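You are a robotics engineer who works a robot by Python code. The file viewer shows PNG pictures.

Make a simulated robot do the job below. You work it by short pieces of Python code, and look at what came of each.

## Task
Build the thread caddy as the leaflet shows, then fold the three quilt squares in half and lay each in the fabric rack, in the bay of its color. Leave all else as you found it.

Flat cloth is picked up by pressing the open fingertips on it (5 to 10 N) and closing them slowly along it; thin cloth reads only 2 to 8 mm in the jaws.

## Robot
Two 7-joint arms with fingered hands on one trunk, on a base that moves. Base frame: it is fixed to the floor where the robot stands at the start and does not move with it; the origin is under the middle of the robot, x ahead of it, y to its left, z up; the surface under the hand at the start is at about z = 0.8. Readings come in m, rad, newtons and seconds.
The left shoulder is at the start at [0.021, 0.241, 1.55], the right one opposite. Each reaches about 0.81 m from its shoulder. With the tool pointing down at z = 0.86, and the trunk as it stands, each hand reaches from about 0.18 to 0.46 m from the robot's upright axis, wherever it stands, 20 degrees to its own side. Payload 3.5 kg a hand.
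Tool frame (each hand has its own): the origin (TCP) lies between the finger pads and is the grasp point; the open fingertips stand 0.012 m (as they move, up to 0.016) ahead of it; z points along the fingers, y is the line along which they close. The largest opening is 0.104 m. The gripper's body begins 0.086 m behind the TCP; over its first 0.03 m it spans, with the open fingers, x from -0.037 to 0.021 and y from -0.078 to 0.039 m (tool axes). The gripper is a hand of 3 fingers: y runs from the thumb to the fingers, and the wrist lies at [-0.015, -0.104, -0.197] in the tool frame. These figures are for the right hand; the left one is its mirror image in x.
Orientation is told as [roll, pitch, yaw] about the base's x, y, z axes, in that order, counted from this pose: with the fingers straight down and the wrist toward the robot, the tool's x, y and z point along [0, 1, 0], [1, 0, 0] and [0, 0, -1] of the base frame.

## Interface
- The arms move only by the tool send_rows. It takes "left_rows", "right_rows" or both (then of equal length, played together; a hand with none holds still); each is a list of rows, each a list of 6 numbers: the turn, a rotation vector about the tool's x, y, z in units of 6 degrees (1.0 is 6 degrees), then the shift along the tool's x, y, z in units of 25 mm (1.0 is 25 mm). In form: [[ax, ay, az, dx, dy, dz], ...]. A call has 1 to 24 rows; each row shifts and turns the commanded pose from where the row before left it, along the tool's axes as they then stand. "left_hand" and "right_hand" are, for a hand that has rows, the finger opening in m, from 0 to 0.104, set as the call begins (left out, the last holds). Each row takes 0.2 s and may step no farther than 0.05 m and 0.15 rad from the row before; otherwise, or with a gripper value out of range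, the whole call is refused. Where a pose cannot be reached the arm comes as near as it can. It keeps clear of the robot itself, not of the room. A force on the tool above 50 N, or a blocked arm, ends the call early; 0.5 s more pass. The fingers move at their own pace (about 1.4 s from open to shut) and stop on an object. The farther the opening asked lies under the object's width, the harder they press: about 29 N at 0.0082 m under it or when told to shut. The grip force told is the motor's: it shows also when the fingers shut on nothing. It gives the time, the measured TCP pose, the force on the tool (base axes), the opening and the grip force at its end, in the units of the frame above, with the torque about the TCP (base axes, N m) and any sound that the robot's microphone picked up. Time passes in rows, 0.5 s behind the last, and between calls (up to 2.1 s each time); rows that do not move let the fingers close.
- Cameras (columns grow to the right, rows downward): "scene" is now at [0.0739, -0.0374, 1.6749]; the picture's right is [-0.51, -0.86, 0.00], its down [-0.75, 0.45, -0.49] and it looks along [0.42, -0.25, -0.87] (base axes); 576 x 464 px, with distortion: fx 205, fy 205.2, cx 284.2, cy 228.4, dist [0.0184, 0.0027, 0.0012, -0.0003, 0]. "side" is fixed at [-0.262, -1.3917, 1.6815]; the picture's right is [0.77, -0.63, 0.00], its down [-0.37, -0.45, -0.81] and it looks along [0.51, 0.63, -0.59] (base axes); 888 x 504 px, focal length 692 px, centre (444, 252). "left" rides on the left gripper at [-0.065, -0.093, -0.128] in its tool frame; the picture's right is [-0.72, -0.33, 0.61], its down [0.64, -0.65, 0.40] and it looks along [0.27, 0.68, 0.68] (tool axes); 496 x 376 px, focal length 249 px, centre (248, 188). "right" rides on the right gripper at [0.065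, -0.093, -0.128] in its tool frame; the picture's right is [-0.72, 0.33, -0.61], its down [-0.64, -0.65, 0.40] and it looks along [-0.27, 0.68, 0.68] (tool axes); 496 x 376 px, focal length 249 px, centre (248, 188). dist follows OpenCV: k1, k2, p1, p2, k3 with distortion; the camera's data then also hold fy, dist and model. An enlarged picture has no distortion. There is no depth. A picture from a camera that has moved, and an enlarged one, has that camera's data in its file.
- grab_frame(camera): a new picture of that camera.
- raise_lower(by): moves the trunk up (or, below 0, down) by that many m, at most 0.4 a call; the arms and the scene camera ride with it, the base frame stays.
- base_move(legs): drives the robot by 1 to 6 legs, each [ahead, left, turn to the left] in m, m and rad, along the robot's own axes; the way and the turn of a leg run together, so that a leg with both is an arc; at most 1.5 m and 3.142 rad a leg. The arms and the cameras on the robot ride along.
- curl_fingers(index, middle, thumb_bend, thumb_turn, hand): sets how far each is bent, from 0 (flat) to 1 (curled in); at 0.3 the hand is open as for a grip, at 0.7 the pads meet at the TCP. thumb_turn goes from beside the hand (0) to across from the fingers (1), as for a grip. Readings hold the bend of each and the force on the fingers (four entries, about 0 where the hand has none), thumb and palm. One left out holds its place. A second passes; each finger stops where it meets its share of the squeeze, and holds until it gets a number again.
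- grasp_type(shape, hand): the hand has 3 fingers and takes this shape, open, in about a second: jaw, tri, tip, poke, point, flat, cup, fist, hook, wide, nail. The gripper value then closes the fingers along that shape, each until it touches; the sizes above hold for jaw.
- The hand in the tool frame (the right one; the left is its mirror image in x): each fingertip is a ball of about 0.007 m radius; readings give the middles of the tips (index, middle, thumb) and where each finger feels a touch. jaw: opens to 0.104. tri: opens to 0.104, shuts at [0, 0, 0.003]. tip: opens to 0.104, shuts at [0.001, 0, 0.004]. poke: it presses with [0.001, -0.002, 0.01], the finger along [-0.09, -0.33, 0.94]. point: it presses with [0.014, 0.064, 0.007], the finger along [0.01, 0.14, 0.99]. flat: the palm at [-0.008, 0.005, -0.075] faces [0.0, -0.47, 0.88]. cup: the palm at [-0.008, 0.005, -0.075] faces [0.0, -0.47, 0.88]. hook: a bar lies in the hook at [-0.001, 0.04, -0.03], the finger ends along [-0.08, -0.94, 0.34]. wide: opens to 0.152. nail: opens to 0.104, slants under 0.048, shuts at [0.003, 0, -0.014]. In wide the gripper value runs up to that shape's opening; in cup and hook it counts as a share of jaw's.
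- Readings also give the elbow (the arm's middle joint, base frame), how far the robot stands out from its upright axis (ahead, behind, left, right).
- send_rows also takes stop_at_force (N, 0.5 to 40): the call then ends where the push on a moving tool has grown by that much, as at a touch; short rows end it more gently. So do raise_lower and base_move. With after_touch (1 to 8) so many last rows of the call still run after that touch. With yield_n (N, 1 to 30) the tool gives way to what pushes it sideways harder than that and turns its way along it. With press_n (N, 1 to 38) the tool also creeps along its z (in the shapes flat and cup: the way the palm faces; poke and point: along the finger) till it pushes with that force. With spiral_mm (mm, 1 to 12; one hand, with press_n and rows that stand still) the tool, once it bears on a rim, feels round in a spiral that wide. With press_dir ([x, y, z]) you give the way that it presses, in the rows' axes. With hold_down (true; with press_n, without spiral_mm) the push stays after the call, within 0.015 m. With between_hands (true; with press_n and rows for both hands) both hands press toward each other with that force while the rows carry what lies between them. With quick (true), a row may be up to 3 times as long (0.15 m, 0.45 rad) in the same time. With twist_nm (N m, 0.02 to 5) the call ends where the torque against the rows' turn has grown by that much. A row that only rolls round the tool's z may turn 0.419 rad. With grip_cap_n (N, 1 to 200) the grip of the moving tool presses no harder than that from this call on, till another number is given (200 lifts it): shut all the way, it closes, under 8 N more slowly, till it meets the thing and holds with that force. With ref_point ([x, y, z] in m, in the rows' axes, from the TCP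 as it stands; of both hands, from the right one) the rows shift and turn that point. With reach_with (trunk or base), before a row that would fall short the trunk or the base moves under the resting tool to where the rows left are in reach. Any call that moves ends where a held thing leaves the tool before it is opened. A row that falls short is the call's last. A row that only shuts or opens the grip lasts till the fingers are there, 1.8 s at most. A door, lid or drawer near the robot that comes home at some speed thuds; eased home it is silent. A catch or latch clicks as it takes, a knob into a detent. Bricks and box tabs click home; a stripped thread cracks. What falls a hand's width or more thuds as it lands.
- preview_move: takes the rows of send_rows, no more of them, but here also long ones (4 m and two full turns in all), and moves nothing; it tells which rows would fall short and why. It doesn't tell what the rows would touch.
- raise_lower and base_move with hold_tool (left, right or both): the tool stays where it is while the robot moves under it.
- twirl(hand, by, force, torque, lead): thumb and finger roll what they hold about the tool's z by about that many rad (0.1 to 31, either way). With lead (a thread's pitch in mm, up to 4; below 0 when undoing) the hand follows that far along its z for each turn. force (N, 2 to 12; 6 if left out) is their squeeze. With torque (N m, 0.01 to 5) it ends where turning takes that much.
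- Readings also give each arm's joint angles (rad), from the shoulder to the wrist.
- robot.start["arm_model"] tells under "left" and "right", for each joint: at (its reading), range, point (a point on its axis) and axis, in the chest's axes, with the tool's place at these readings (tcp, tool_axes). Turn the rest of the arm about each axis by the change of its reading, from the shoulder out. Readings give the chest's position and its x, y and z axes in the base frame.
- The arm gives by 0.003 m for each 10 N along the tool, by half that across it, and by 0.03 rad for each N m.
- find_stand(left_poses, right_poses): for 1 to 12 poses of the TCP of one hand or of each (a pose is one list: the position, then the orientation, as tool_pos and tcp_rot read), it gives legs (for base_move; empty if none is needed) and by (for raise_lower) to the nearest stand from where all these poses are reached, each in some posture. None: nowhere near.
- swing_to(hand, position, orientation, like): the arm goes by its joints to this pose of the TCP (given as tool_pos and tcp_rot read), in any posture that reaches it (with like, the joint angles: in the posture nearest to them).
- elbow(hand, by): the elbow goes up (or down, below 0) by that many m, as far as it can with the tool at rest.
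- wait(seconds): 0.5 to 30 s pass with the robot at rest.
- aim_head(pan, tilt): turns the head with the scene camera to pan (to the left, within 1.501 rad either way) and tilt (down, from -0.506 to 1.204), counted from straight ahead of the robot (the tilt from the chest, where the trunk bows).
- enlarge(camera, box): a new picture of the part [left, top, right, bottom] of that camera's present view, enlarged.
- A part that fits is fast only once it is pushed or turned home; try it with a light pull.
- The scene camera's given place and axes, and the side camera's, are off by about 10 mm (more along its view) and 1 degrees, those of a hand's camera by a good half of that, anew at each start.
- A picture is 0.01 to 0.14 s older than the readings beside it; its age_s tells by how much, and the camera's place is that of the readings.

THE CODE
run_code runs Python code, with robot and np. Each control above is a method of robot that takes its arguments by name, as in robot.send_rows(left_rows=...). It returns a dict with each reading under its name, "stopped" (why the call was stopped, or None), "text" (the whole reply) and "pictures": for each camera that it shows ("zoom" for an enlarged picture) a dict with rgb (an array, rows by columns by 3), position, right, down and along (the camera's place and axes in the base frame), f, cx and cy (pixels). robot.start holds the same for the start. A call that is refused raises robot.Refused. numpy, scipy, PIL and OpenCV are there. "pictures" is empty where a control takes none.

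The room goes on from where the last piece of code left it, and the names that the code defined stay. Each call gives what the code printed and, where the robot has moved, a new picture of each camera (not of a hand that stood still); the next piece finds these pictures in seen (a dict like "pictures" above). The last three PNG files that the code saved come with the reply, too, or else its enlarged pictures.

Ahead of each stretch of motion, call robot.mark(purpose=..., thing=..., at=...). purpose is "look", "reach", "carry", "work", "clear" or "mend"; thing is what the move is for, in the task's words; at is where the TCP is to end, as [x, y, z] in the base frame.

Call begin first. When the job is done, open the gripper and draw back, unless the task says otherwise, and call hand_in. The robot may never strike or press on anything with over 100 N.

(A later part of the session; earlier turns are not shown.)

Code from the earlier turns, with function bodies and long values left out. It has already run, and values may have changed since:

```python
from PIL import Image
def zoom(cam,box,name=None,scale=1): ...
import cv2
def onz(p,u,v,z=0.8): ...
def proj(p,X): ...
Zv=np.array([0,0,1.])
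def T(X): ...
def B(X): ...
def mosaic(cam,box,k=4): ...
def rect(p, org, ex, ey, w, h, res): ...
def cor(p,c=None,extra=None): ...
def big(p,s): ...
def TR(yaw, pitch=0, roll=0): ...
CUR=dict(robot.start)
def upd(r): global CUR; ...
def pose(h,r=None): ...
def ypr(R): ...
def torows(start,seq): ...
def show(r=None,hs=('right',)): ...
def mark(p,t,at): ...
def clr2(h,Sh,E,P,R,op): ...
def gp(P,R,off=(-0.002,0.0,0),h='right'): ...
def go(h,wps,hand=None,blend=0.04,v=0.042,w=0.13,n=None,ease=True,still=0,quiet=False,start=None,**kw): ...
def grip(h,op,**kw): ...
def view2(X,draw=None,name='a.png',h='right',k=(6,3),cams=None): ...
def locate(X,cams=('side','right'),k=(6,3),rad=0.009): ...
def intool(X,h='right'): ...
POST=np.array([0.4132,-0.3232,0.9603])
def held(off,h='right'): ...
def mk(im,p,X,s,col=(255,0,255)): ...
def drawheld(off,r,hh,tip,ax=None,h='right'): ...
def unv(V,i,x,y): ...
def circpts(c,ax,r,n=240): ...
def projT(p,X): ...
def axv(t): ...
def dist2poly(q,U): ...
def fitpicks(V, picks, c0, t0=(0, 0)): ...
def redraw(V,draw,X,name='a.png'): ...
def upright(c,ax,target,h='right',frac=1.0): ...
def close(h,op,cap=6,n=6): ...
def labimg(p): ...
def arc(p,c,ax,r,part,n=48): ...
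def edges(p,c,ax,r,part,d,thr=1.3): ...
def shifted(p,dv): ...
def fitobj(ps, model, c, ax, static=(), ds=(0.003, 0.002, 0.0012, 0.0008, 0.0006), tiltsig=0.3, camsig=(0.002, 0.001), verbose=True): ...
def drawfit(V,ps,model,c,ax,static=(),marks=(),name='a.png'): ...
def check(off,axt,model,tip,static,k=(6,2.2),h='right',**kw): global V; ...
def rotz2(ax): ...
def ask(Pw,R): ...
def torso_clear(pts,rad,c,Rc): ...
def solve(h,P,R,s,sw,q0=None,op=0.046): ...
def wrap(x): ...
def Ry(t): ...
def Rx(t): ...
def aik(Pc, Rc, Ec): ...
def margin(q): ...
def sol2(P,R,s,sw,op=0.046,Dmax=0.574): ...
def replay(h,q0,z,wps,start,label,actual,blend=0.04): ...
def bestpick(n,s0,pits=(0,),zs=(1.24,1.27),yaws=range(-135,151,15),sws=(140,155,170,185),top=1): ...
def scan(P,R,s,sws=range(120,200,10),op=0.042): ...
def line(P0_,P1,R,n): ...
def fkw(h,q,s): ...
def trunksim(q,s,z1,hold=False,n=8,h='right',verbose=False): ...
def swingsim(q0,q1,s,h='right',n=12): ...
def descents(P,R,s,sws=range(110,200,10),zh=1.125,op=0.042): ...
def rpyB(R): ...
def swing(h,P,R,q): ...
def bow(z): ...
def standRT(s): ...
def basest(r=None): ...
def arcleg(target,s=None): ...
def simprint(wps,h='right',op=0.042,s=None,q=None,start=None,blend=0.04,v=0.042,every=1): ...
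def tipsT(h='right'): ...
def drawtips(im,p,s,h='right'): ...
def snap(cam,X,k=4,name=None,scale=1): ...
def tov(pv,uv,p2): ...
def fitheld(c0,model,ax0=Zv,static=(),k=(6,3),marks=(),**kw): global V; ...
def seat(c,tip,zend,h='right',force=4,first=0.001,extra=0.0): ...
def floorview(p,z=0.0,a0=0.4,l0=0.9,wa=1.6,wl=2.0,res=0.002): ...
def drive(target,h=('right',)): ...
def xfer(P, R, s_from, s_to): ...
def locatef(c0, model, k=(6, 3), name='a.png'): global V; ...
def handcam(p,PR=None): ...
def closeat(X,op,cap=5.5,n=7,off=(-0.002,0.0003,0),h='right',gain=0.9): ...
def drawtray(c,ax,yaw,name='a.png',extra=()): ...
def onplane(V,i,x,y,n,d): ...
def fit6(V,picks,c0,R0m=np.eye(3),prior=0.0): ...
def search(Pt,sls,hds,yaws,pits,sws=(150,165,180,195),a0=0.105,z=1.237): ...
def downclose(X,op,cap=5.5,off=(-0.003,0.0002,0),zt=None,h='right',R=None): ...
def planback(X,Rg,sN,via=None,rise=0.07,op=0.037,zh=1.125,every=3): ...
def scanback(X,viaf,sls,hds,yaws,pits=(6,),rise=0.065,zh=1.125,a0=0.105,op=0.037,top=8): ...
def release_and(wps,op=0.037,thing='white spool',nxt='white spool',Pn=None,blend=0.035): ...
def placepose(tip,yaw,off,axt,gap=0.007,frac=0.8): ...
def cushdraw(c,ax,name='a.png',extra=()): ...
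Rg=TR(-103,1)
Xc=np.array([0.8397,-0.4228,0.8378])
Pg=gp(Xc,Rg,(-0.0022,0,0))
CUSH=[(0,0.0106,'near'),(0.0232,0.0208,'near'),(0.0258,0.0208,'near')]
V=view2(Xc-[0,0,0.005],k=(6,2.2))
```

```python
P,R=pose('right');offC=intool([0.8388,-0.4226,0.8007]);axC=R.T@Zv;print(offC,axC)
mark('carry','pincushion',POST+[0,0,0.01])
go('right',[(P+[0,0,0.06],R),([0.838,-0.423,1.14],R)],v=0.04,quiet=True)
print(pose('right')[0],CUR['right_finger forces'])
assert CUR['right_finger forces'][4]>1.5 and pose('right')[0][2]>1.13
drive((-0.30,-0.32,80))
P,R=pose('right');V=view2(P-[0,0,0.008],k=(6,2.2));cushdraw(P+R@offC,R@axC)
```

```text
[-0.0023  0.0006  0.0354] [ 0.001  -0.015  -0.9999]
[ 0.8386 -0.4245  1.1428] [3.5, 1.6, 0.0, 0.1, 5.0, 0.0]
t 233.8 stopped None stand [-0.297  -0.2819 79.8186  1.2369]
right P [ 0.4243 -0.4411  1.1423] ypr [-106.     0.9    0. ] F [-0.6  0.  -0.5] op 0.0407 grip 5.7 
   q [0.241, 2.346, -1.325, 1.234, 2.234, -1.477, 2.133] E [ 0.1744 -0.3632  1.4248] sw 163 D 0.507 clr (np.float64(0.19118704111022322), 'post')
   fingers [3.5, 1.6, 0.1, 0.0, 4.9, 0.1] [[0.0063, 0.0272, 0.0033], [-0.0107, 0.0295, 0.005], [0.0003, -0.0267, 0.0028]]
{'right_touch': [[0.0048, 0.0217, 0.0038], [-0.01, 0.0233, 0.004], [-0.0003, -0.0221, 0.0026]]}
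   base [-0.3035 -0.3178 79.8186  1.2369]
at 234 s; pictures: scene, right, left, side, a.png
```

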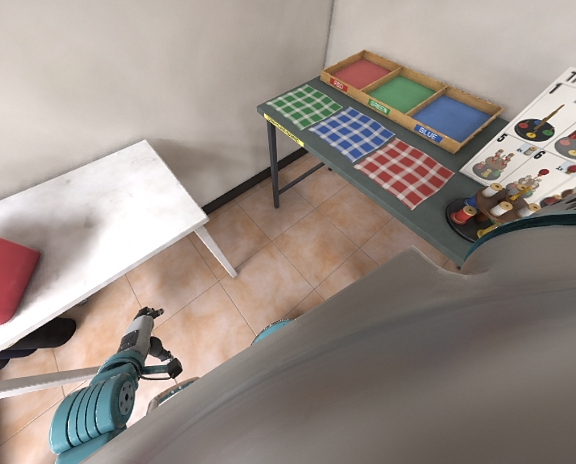

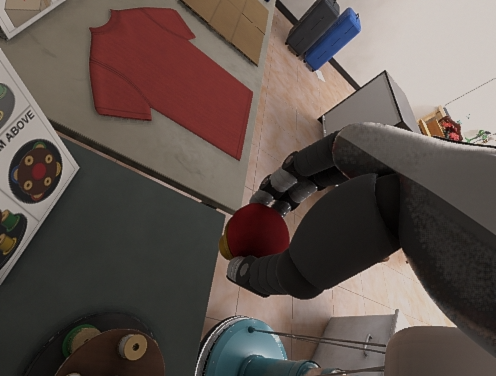

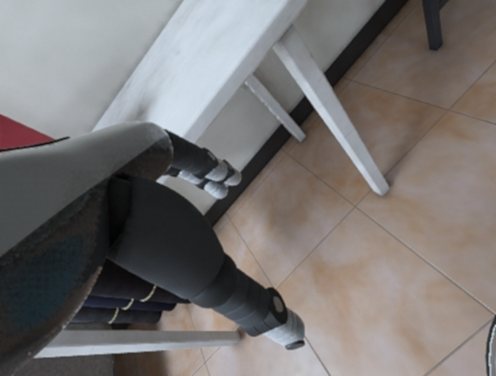

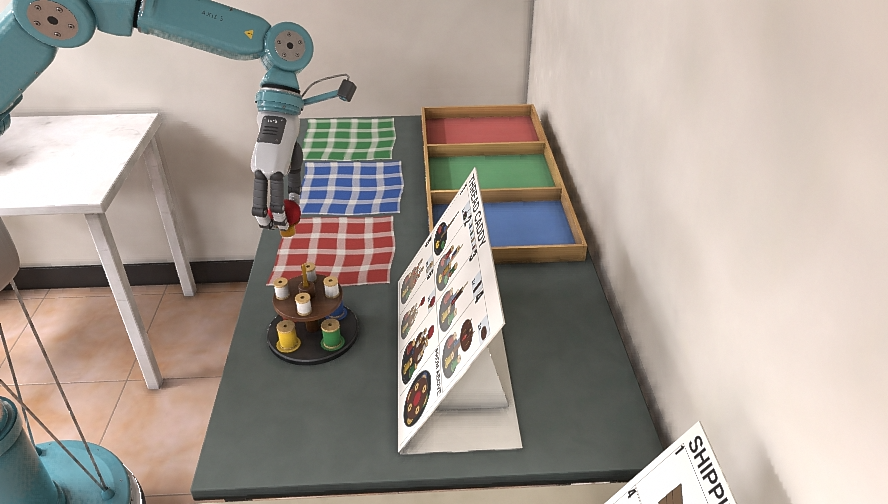

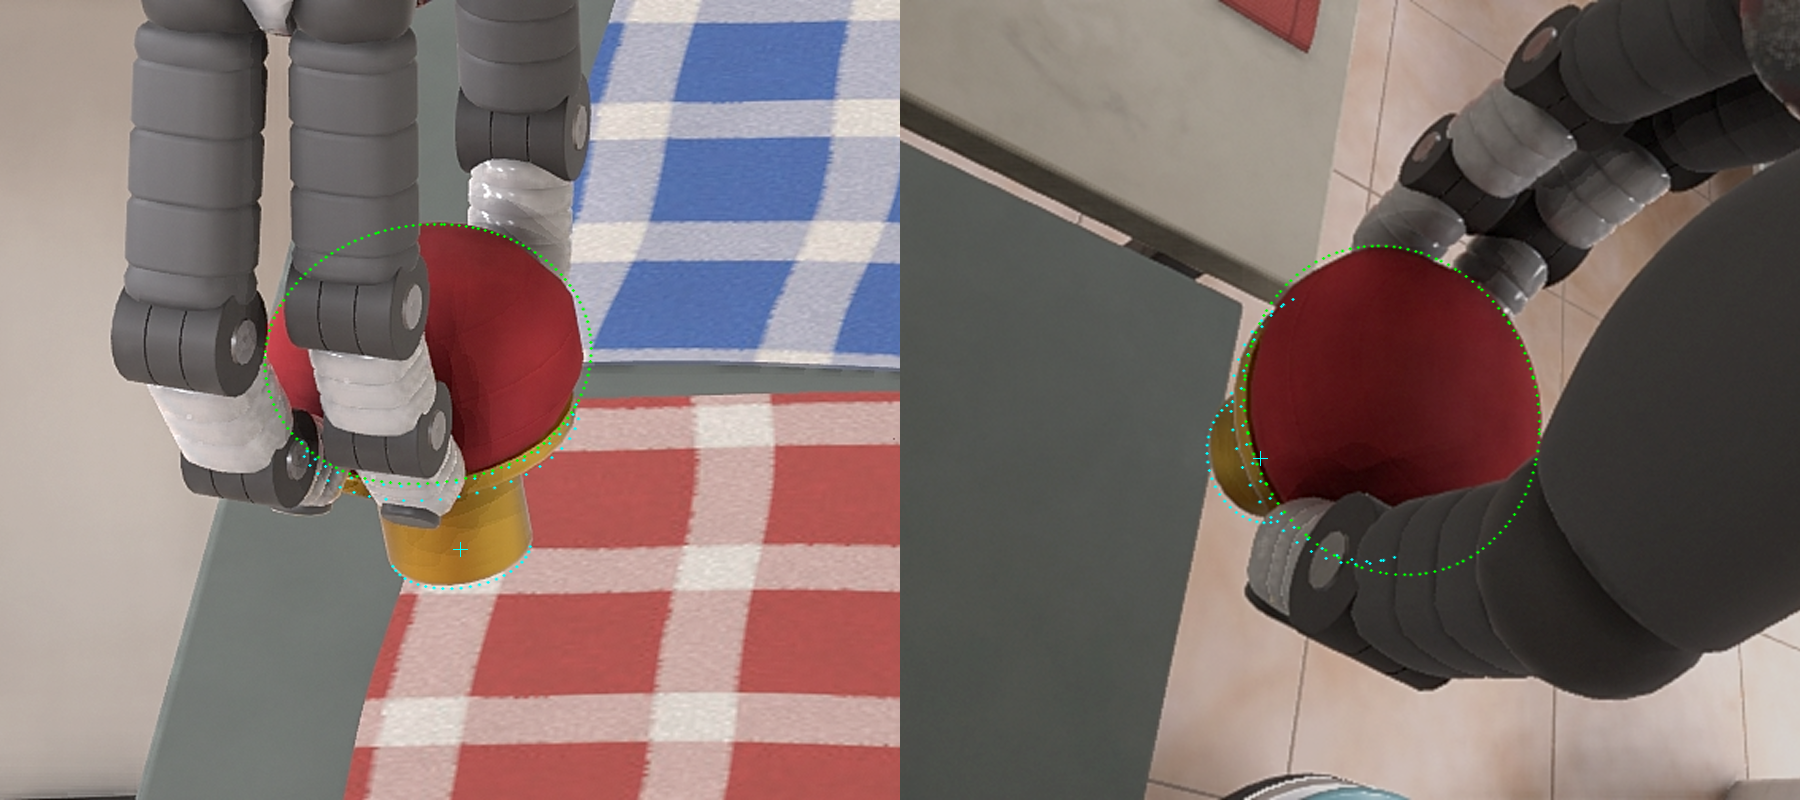

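```python
offC=offC+[0,0,-0.0003]
TIP=np.array([0.4129,-0.3229,0.9605])
Pp,Rp=placepose(TIP,-60,offC,axC,gap=0.008,frac=1);print(Pp,ypr(Rp))
wps=[(Pp+[0,-0.008,0.045],Rp),(Pp,Rp)]
seq,rows,q=simprint(wps+[(Pp-[0,0,0.033],Rp)],op=0.04,v=0.036,blend=0.025,every=2)
go('right',wps,v=0.036,blend=0.025)
P,R=pose('right');V=view2(TIP+[0,0,0.01],k=(6,2.0));cushdraw(P+R@offC,R@axC,extra=[TIP,TIP-[0,0,0.035]]);print(P+R@offC-TIP)
```

```text
[ 0.4148 -0.3217  1.0036] [-59.9996   0.8594   0.0573]
[ 0.424 -0.432  1.135] [-102.    1.    0.] [ 0.24  2.36 -1.31  1.29  2.21 -1.43  2.13] e0.000 sw161 0.181 post torso 0.29
[ 0.421 -0.399  1.107] [-88.   1.   0.] [ 0.22  2.39 -1.25  1.49  2.1  -1.26  2.13] e0.000 sw160 0.142 post torso 0.29
[ 0.418 -0.363  1.077] [-74.   1.   0.] [ 0.2   2.39 -1.19  1.65  1.96 -1.09  2.14] e0.000 sw159 0.106 post torso 0.29
[ 0.415 -0.329  1.041] [-60.   1.   0.] [ 0.15  2.36 -1.14  1.77  1.79 -0.94  2.18] e0.000 sw160 0.070 post torso 0.29
[ 0.415 -0.322  0.981] [-60.   1.   0.] [ 0.05  2.22 -1.11  1.75  1.69 -0.88  2.33] e0.000 sw161 0.019 post torso 0.30
[ 0.415 -0.322  0.971] [-60.   1.   0.] [ 0.04  2.2  -1.1   1.74  1.67 -0.87  2.35] e0.000 sw161 0.014 post torso 0.30
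t 236.7 stopped None stand [-0.2969 -0.2818 79.8225  1.2364]
right P [ 0.415  -0.3199  1.0053] ypr [-60.1   0.9   0.2] F [ 0.3 -0.2 -0.2] op 0.0411 grip 6.4 
   q [0.101, 2.279, -1.114, 1.765, 1.726, -0.913, 2.279] E [ 0.1904 -0.3341  1.4093] sw 161 D 0.414 clr (np.float64(0.037688815109581095), 'post')
   fingers [4.3, 2.2, 0.1, 0.0, 6.0, 0.1] [[0.0063, 0.0272, 0.0033], [-0.0112, 0.0281, 0.0038], [0.0003, -0.0267, 0.0028]]
{'right_touch': [[0.0051, 0.0228, 0.0037], [-0.0094, 0.0232, 0.0043], [-0.0017, -0.0223, 0.0028]], "right joints allow a turn about the tool's z of": [1.745, -4.014]}
   miss mm [0.1 1.9 1.7]
[0.0002 0.0019 0.0097]
at 237 s; pictures: scene, right, side, a.png
```

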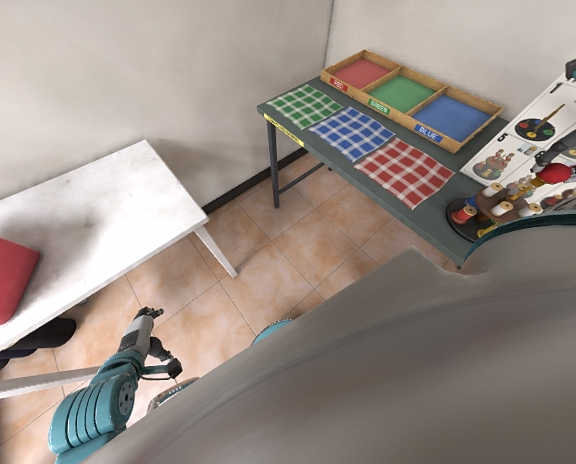

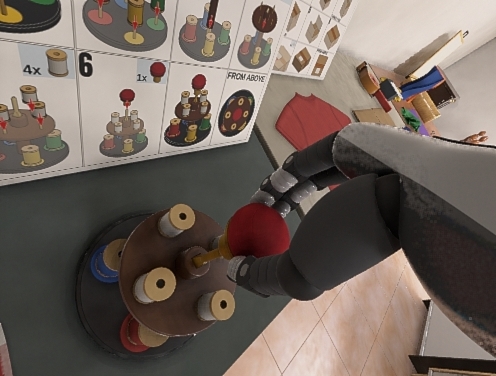

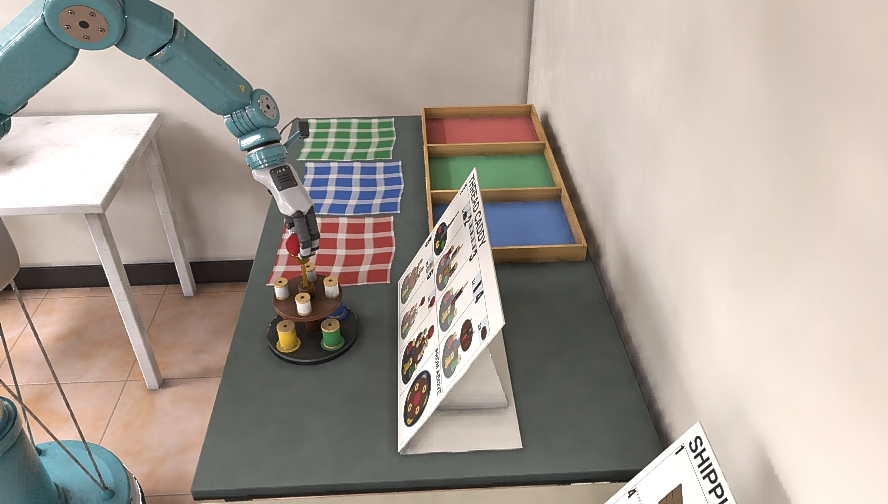

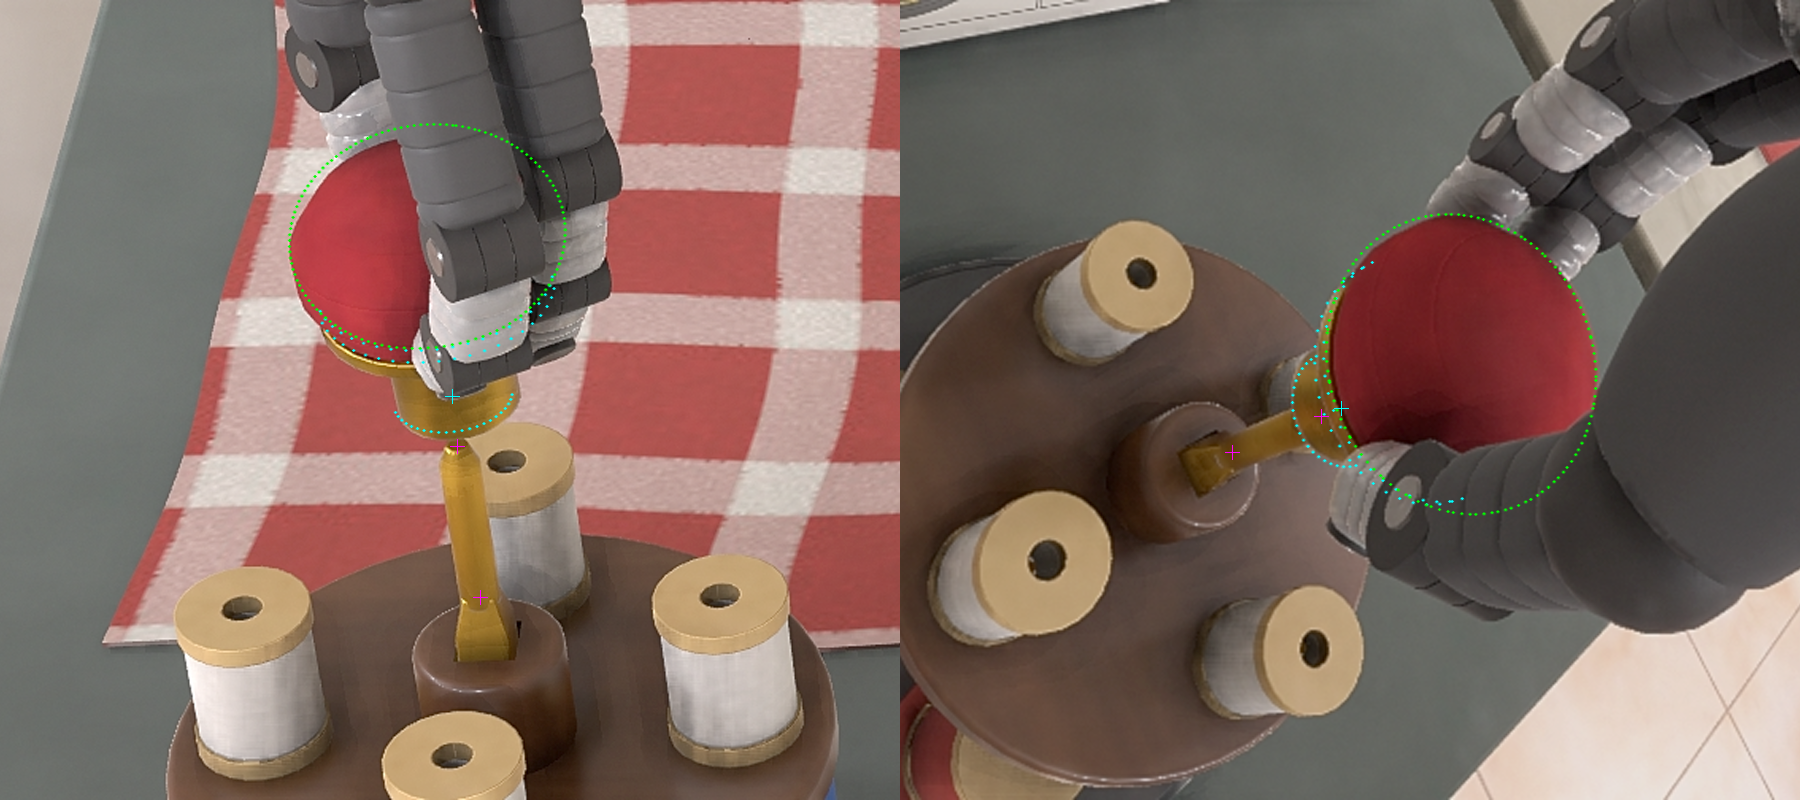

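```python
Vs=V
psn=cor(snap('scene',TIP+[0,0,0.005],6));s=800/psn['rgb'].shape[0];im=big(psn,s);im=(255*(im/255.)**0.8).astype(np.uint8)
for X,col in((TIP,(255,0,255)),(TIP-[0,0,0.035],(255,0,255)),(P+R@offC,(0,255,255)),(P+R@offC+R@axC*0.0232,(0,255,255))): mk(im,psn,X,s,col)
pl=zoom('right',[95,55,235,160]);im2=big(pl,800/pl['rgb'].shape[0])
u=int(np.clip((proj(psn,B(TIP))[0])*s-400,0,im.shape[1]-800))
Image.fromarray(np.hstack([im[:800,u:u+800],im2[:800]])).save('a.png');print(u,s)
```

```text
149 1.735357917570499
at 237 s; pictures: a.png
```

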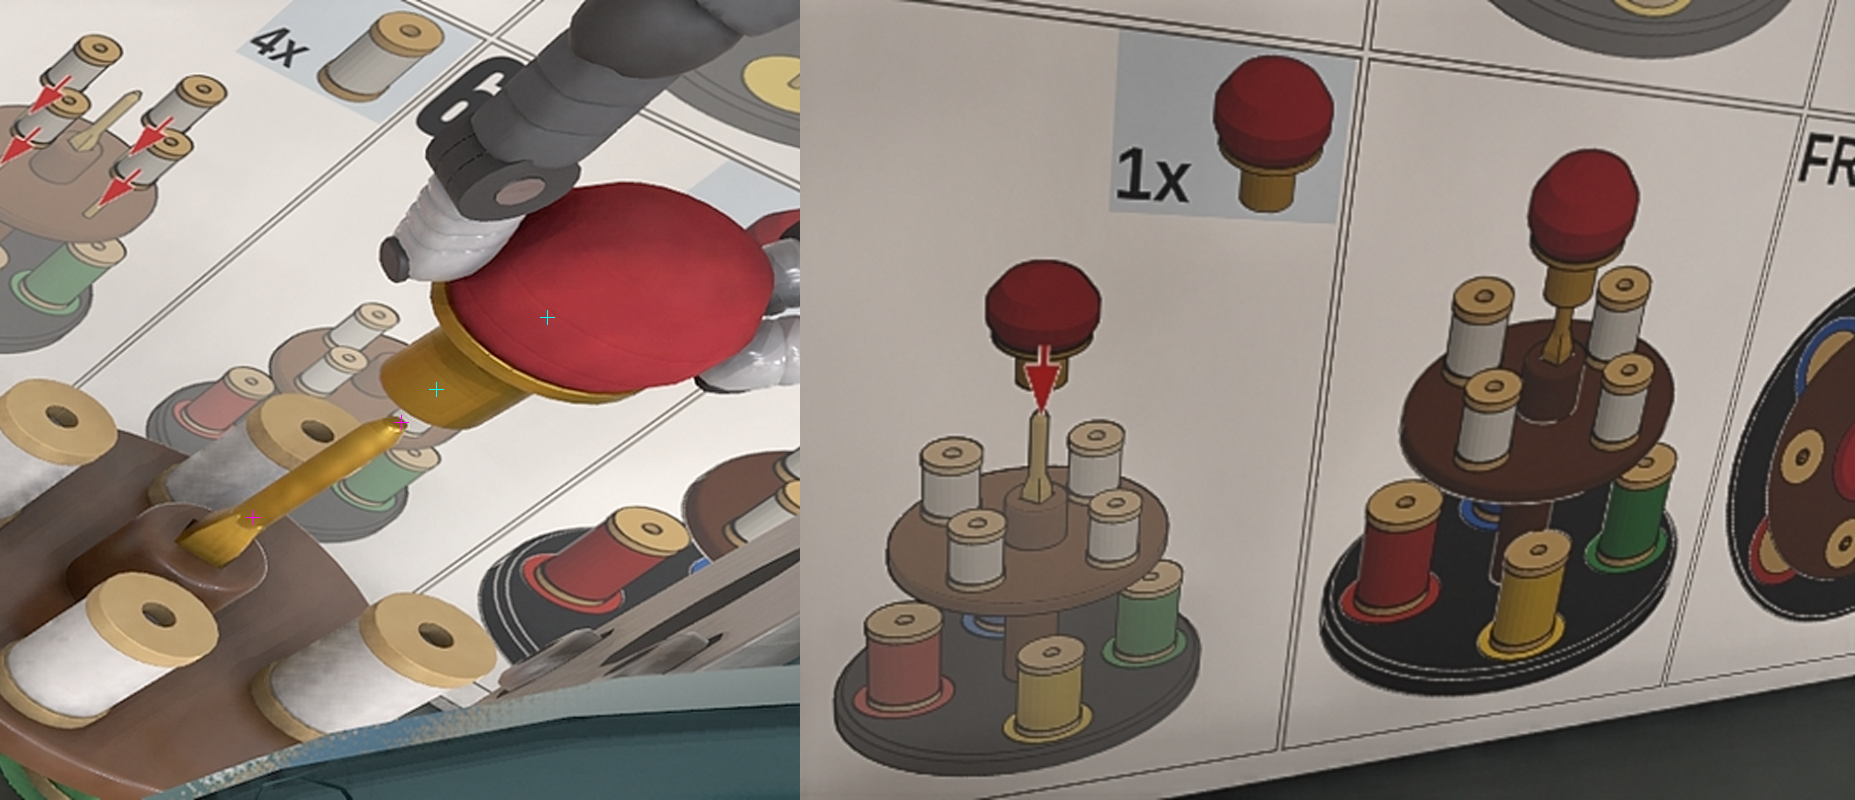

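```python
P,R=pose('right');c=P+R@offC+[0,0,-0.0008]
seq=[(P+[-0.0009,-0.0007,-0.003],R)]+[(P+[-0.0009,-0.0007,-dz],R) for dz in np.linspace(0.003,0.036,8)[1:]]
r=upd(robot.send_rows(right_rows=torows((P,R),seq),stop_at_force=3.5));show(r);print(r['text'][:400])
P,R=pose('right');print('foot',P+R@offC)
V=view2(TIP+[0,0,-0.005],k=(6,2.0));cushdraw(P+R@offC,R@axC,extra=[TIP,TIP-[0,0,0.035]])
```

```text
t 238.8 stopped stopped in row 8 (right hand): the force on the tool changed by as much as was asked; the commanded pose now lies on the row's line, as far along as the tool got stand [-0.2968 -0.2817 79.8225  1.2364]
right P [ 0.4156 -0.321   0.9782] ypr [-60.1   0.9   0.1] F [ 0.1  0.1 -0.2] op 0.0413 grip 7.0 
   q [0.068, 2.215, -1.108, 1.751, 1.674, -0.887, 2.342] E [ 0.1986 -0.3319  1.3952] sw 161 D 0.417 clr (np.float64(0.017676207703411603), 'post')
   fingers [4.1, 2.1, 0.1, 0.0, 6.3, 0.0] [[0.0063, 0.0272, 0.0033], [-0.0112, 0.0281, 0.0038], [0.0006, -0.0265, 0.0018]]
{'right_touch': [[0.0045, 0.0224, 0.0036], [-0.0096, 0.0229, 0.0035], [-0.0006, -0.0224, 0.0023]], "right joints allow a turn about the tool's z of": [1.745, -6.283], 'heard': 'snap', 'stopped in row 8 (right hand)': "the force on the tool changed by as much as was asked; the commanded pose now lies on the row's line, as far along as the tool got"}
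clock: 238.8
left_tool_pos: [-0.3691, 0.2856, 0.7673]
left_tcp_rot: [0.0, -0.001, 0.763]
left_force: [-0.4, 0.4, 0.4]
left_moment: [-0.02, -0.01, 0.02]
left_opening: 0.1034
left_gripper_force: 0.1
left_shape: jaw
left_bend: [0.3, 0.3, 0.3, 0.97]
left_finger forces: [0.0, 0.0, 0.0, 0.0, 0.0, 0.0]
left_fingertips: [[-0.0062, 0.058, 0.0031], [0.0105, 0.0584, 0.0038], [0.0003, -0.0587, 0.0021]]
left_j
foot [ 0.4137 -0.3222  0.9431]
at 239 s; pictures: scene, right, side, a.png
```

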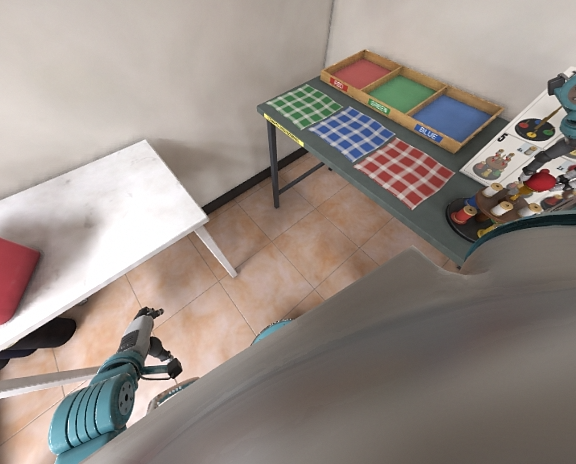

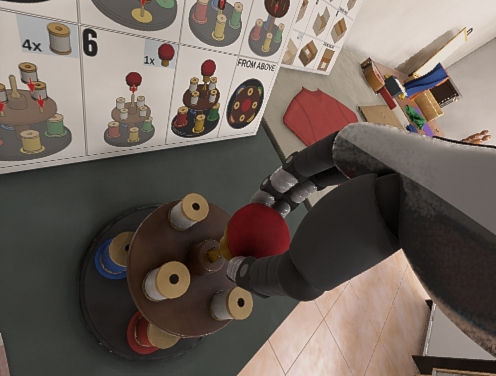

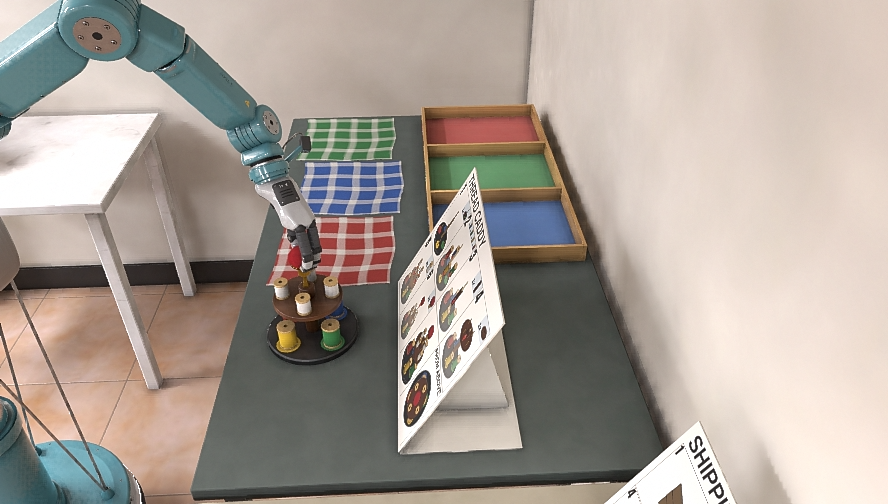

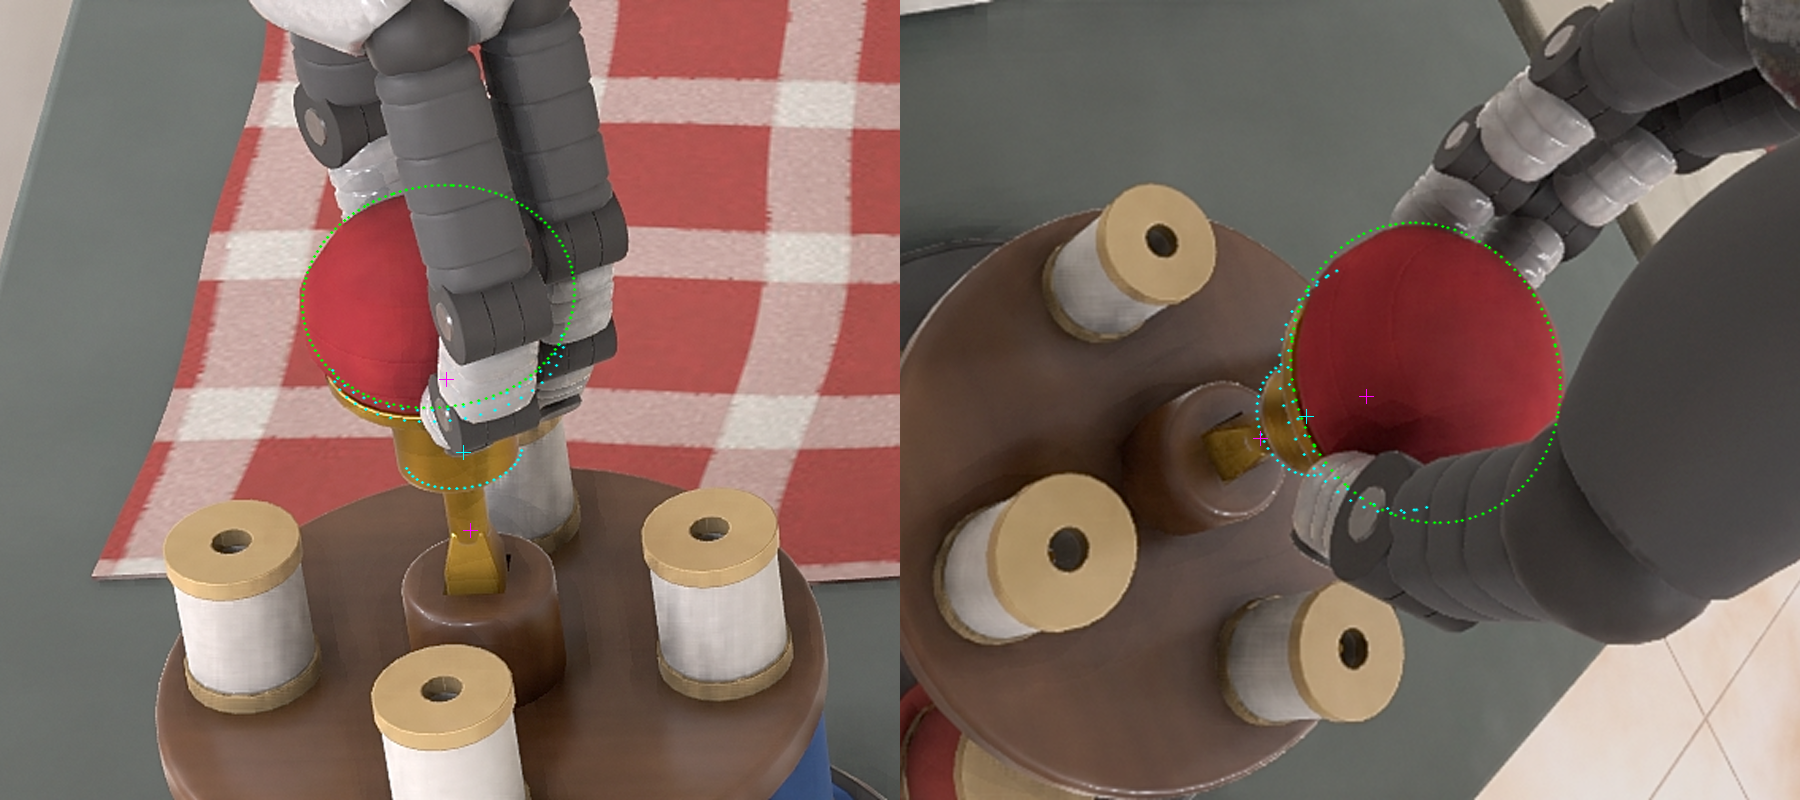

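```python
P,R=pose('right');mark('work','pincushion',P)
seq=[(P+[0,0,dz],R) for dz in(0.0007,0.0014,0.0021,0.0028,0.0035)]
r=upd(robot.send_rows(right_rows=torows((P,R),seq)+[[0.]*6]*2,stop_at_force=2));show(r)
P1,R1=pose('right');print('rose mm',((P1-P)*1e3).round(1))
V=view2(TIP+[0,0,-0.005],k=(6,2.0));cushdraw(P+R@offC,R@axC,extra=[TIP,TIP-[0,0,0.035]])
```

```text
t 239.8 stopped stopped in row 3 (right hand): the force on the tool changed by as much as was asked; the commanded pose now lies on the row's line, as far along as the tool got stand [-0.2969 -0.2817 79.8186  1.2364]
right P [ 0.4158 -0.3211  0.9783] ypr [-60.1   0.9   0.1] F [-0.5  1.5  0.2] op 0.0411 grip 7.1 
   q [0.068, 2.215, -1.108, 1.749, 1.674, -0.888, 2.34] E [ 0.1986 -0.3319  1.3952] sw 161 D 0.417 clr (np.float64(0.01783546578506085), 'post')
   fingers [3.8, 2.1, 0.0, 0.0, 6.4, 0.0] [[0.0063, 0.0272, 0.0033], [-0.0112, 0.0281, 0.0038], [0.0006, -0.0265, 0.0018]]
{'right_touch': [[0.0045, 0.0222, 0.0045], [-0.0088, 0.023, 0.004], [-0.0007, -0.0219, 0.0019]], "right joints allow a turn about the tool's z of": [1.745, -6.283], 'stopped in row 3 (right hand)': "the force on the tool changed by as much as was asked; the commanded pose now lies on the row's line, as far along as the tool got"}
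rose mm [ 0.2 -0.1  0.1]
at 240 s; pictures: scene, side, a.png
```

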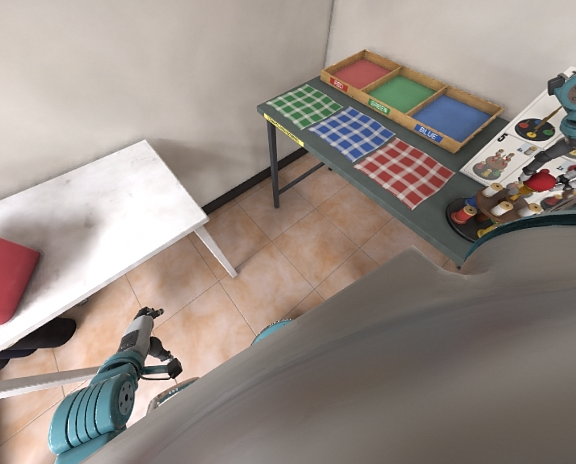

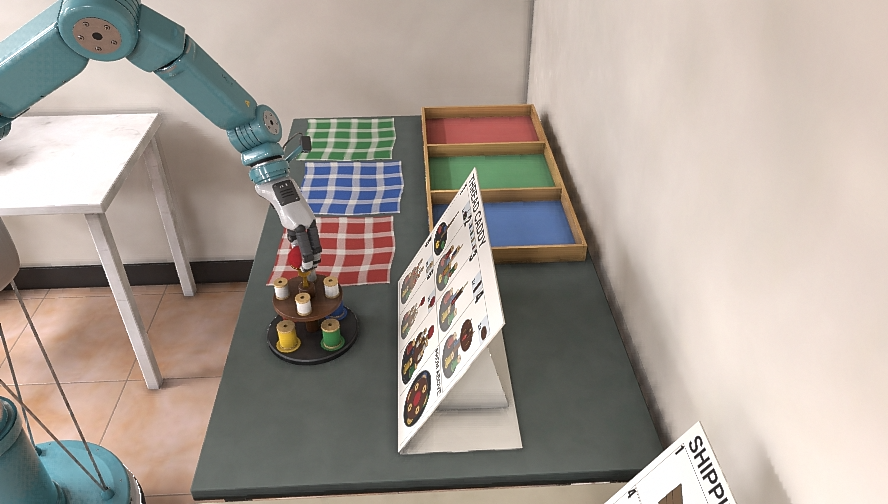

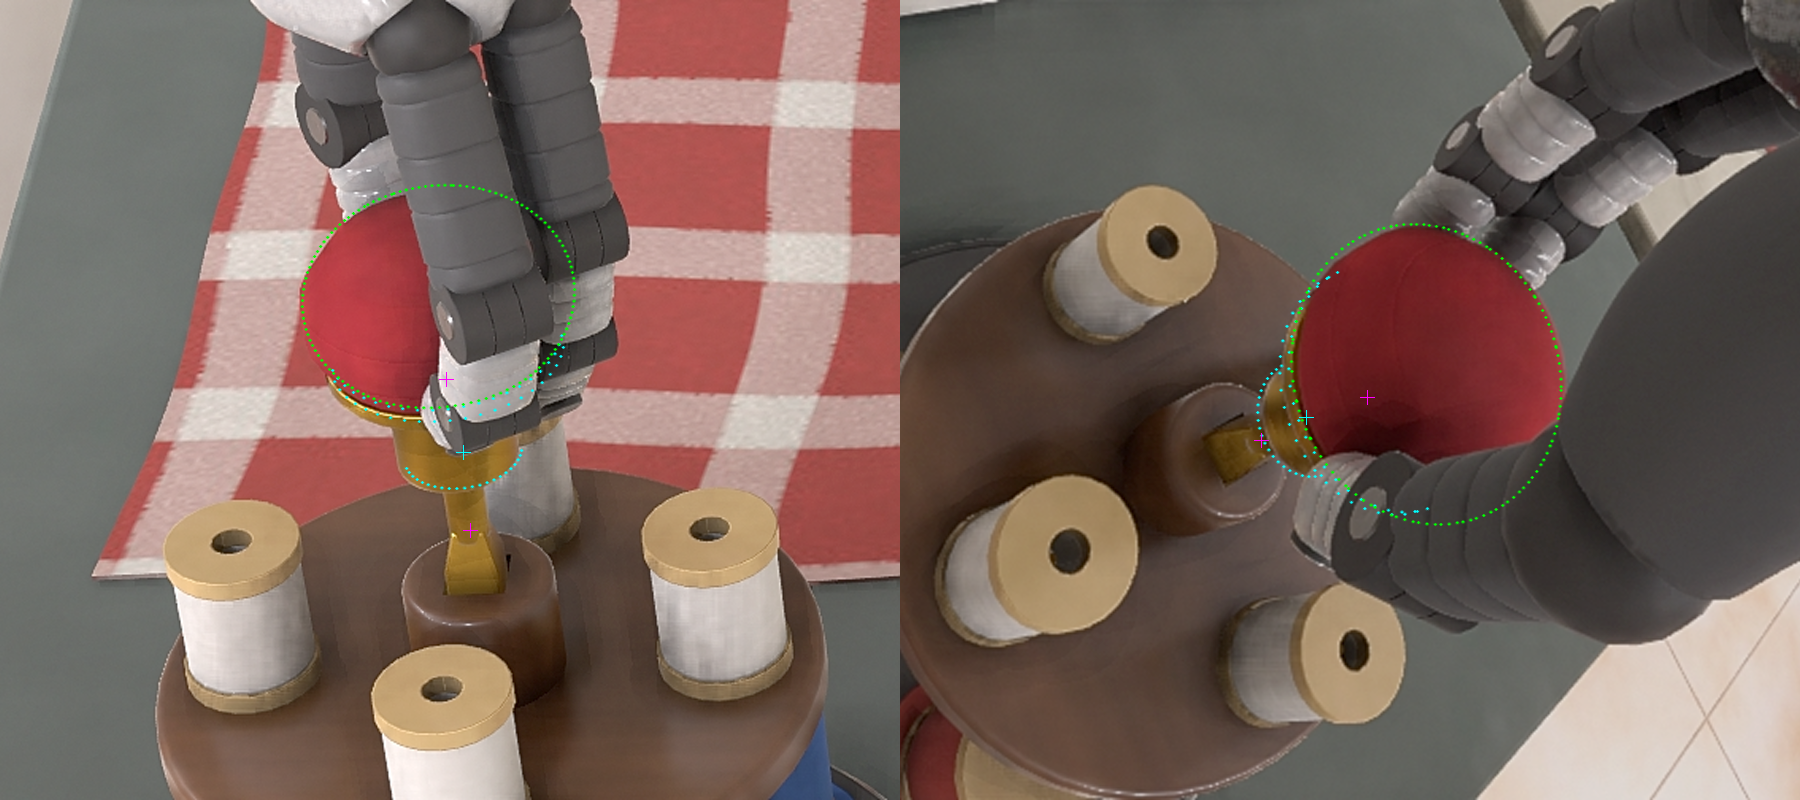

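```python
def topview(p,z,a0=0.25,a1=1.0,l0=-0.22,l1=0.62,res=0.0006,grid=True,name=None):
    # image: columns = a (to the right), rows = -l (down)
    org=B([a0,l1,z]);im,H=rect(p,org,B([1,0,0]),B([0,-1,0]),a1-a0,l1-l0,res);im=np.ascontiguousarray(im)
    if grid:
        for a in np.arange(np.ceil(a0*20)/20,a1,0.05):
            x=int((a-a0)/res);cv2.line(im,(x,0),(x,12),(255,255,0),1);cv2.putText(im,'%.2f'%a,(x+2,24),0,0.4,(255,255,0),1)
            for l in np.arange(np.ceil(l0*20)/20,l1,0.05): cv2.drawMarker(im,(x,int((l1-l)/res)),(255,255,0),cv2.MARKER_CROSS,5,1)
        for l in np.arange(np.ceil(l0*20)/20,l1,0.05): cv2.putText(im,'%.2f'%l,(2,int((l1-l)/res)+4),0,0.4,(255,255,0),1)
    if name: Image.fromarray(im).save(name)
    return im
pm=cor(mosaic('side',(255,95,600,295),k=6))
topview(pm,0.8027,name='a.png')
topview(pm,0.84,a0=0.6,name='b.png',res=0.0008)
ps_=cor(dict(robot.grab_frame(camera='scene')['pictures']['scene'],cam='scene'))
Image.fromarray(floorview(ps_,0.0,a0=0.6,l0=0.9,wa=1.4,wl=1.4,res=0.0016)).save('c.png')
print(T(onz(ps_,236,276,0.0)),T(onz(ps_,277,208,0.0)),T(onz(ps_,208,216,0.77)))
```

```text
[-0.2463  0.3072  0.    ] [0.3077 0.5543 0.    ] [-0.2029  0.2504  0.77  ]
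at 240 s; pictures: a.png, b.png, c.png
```

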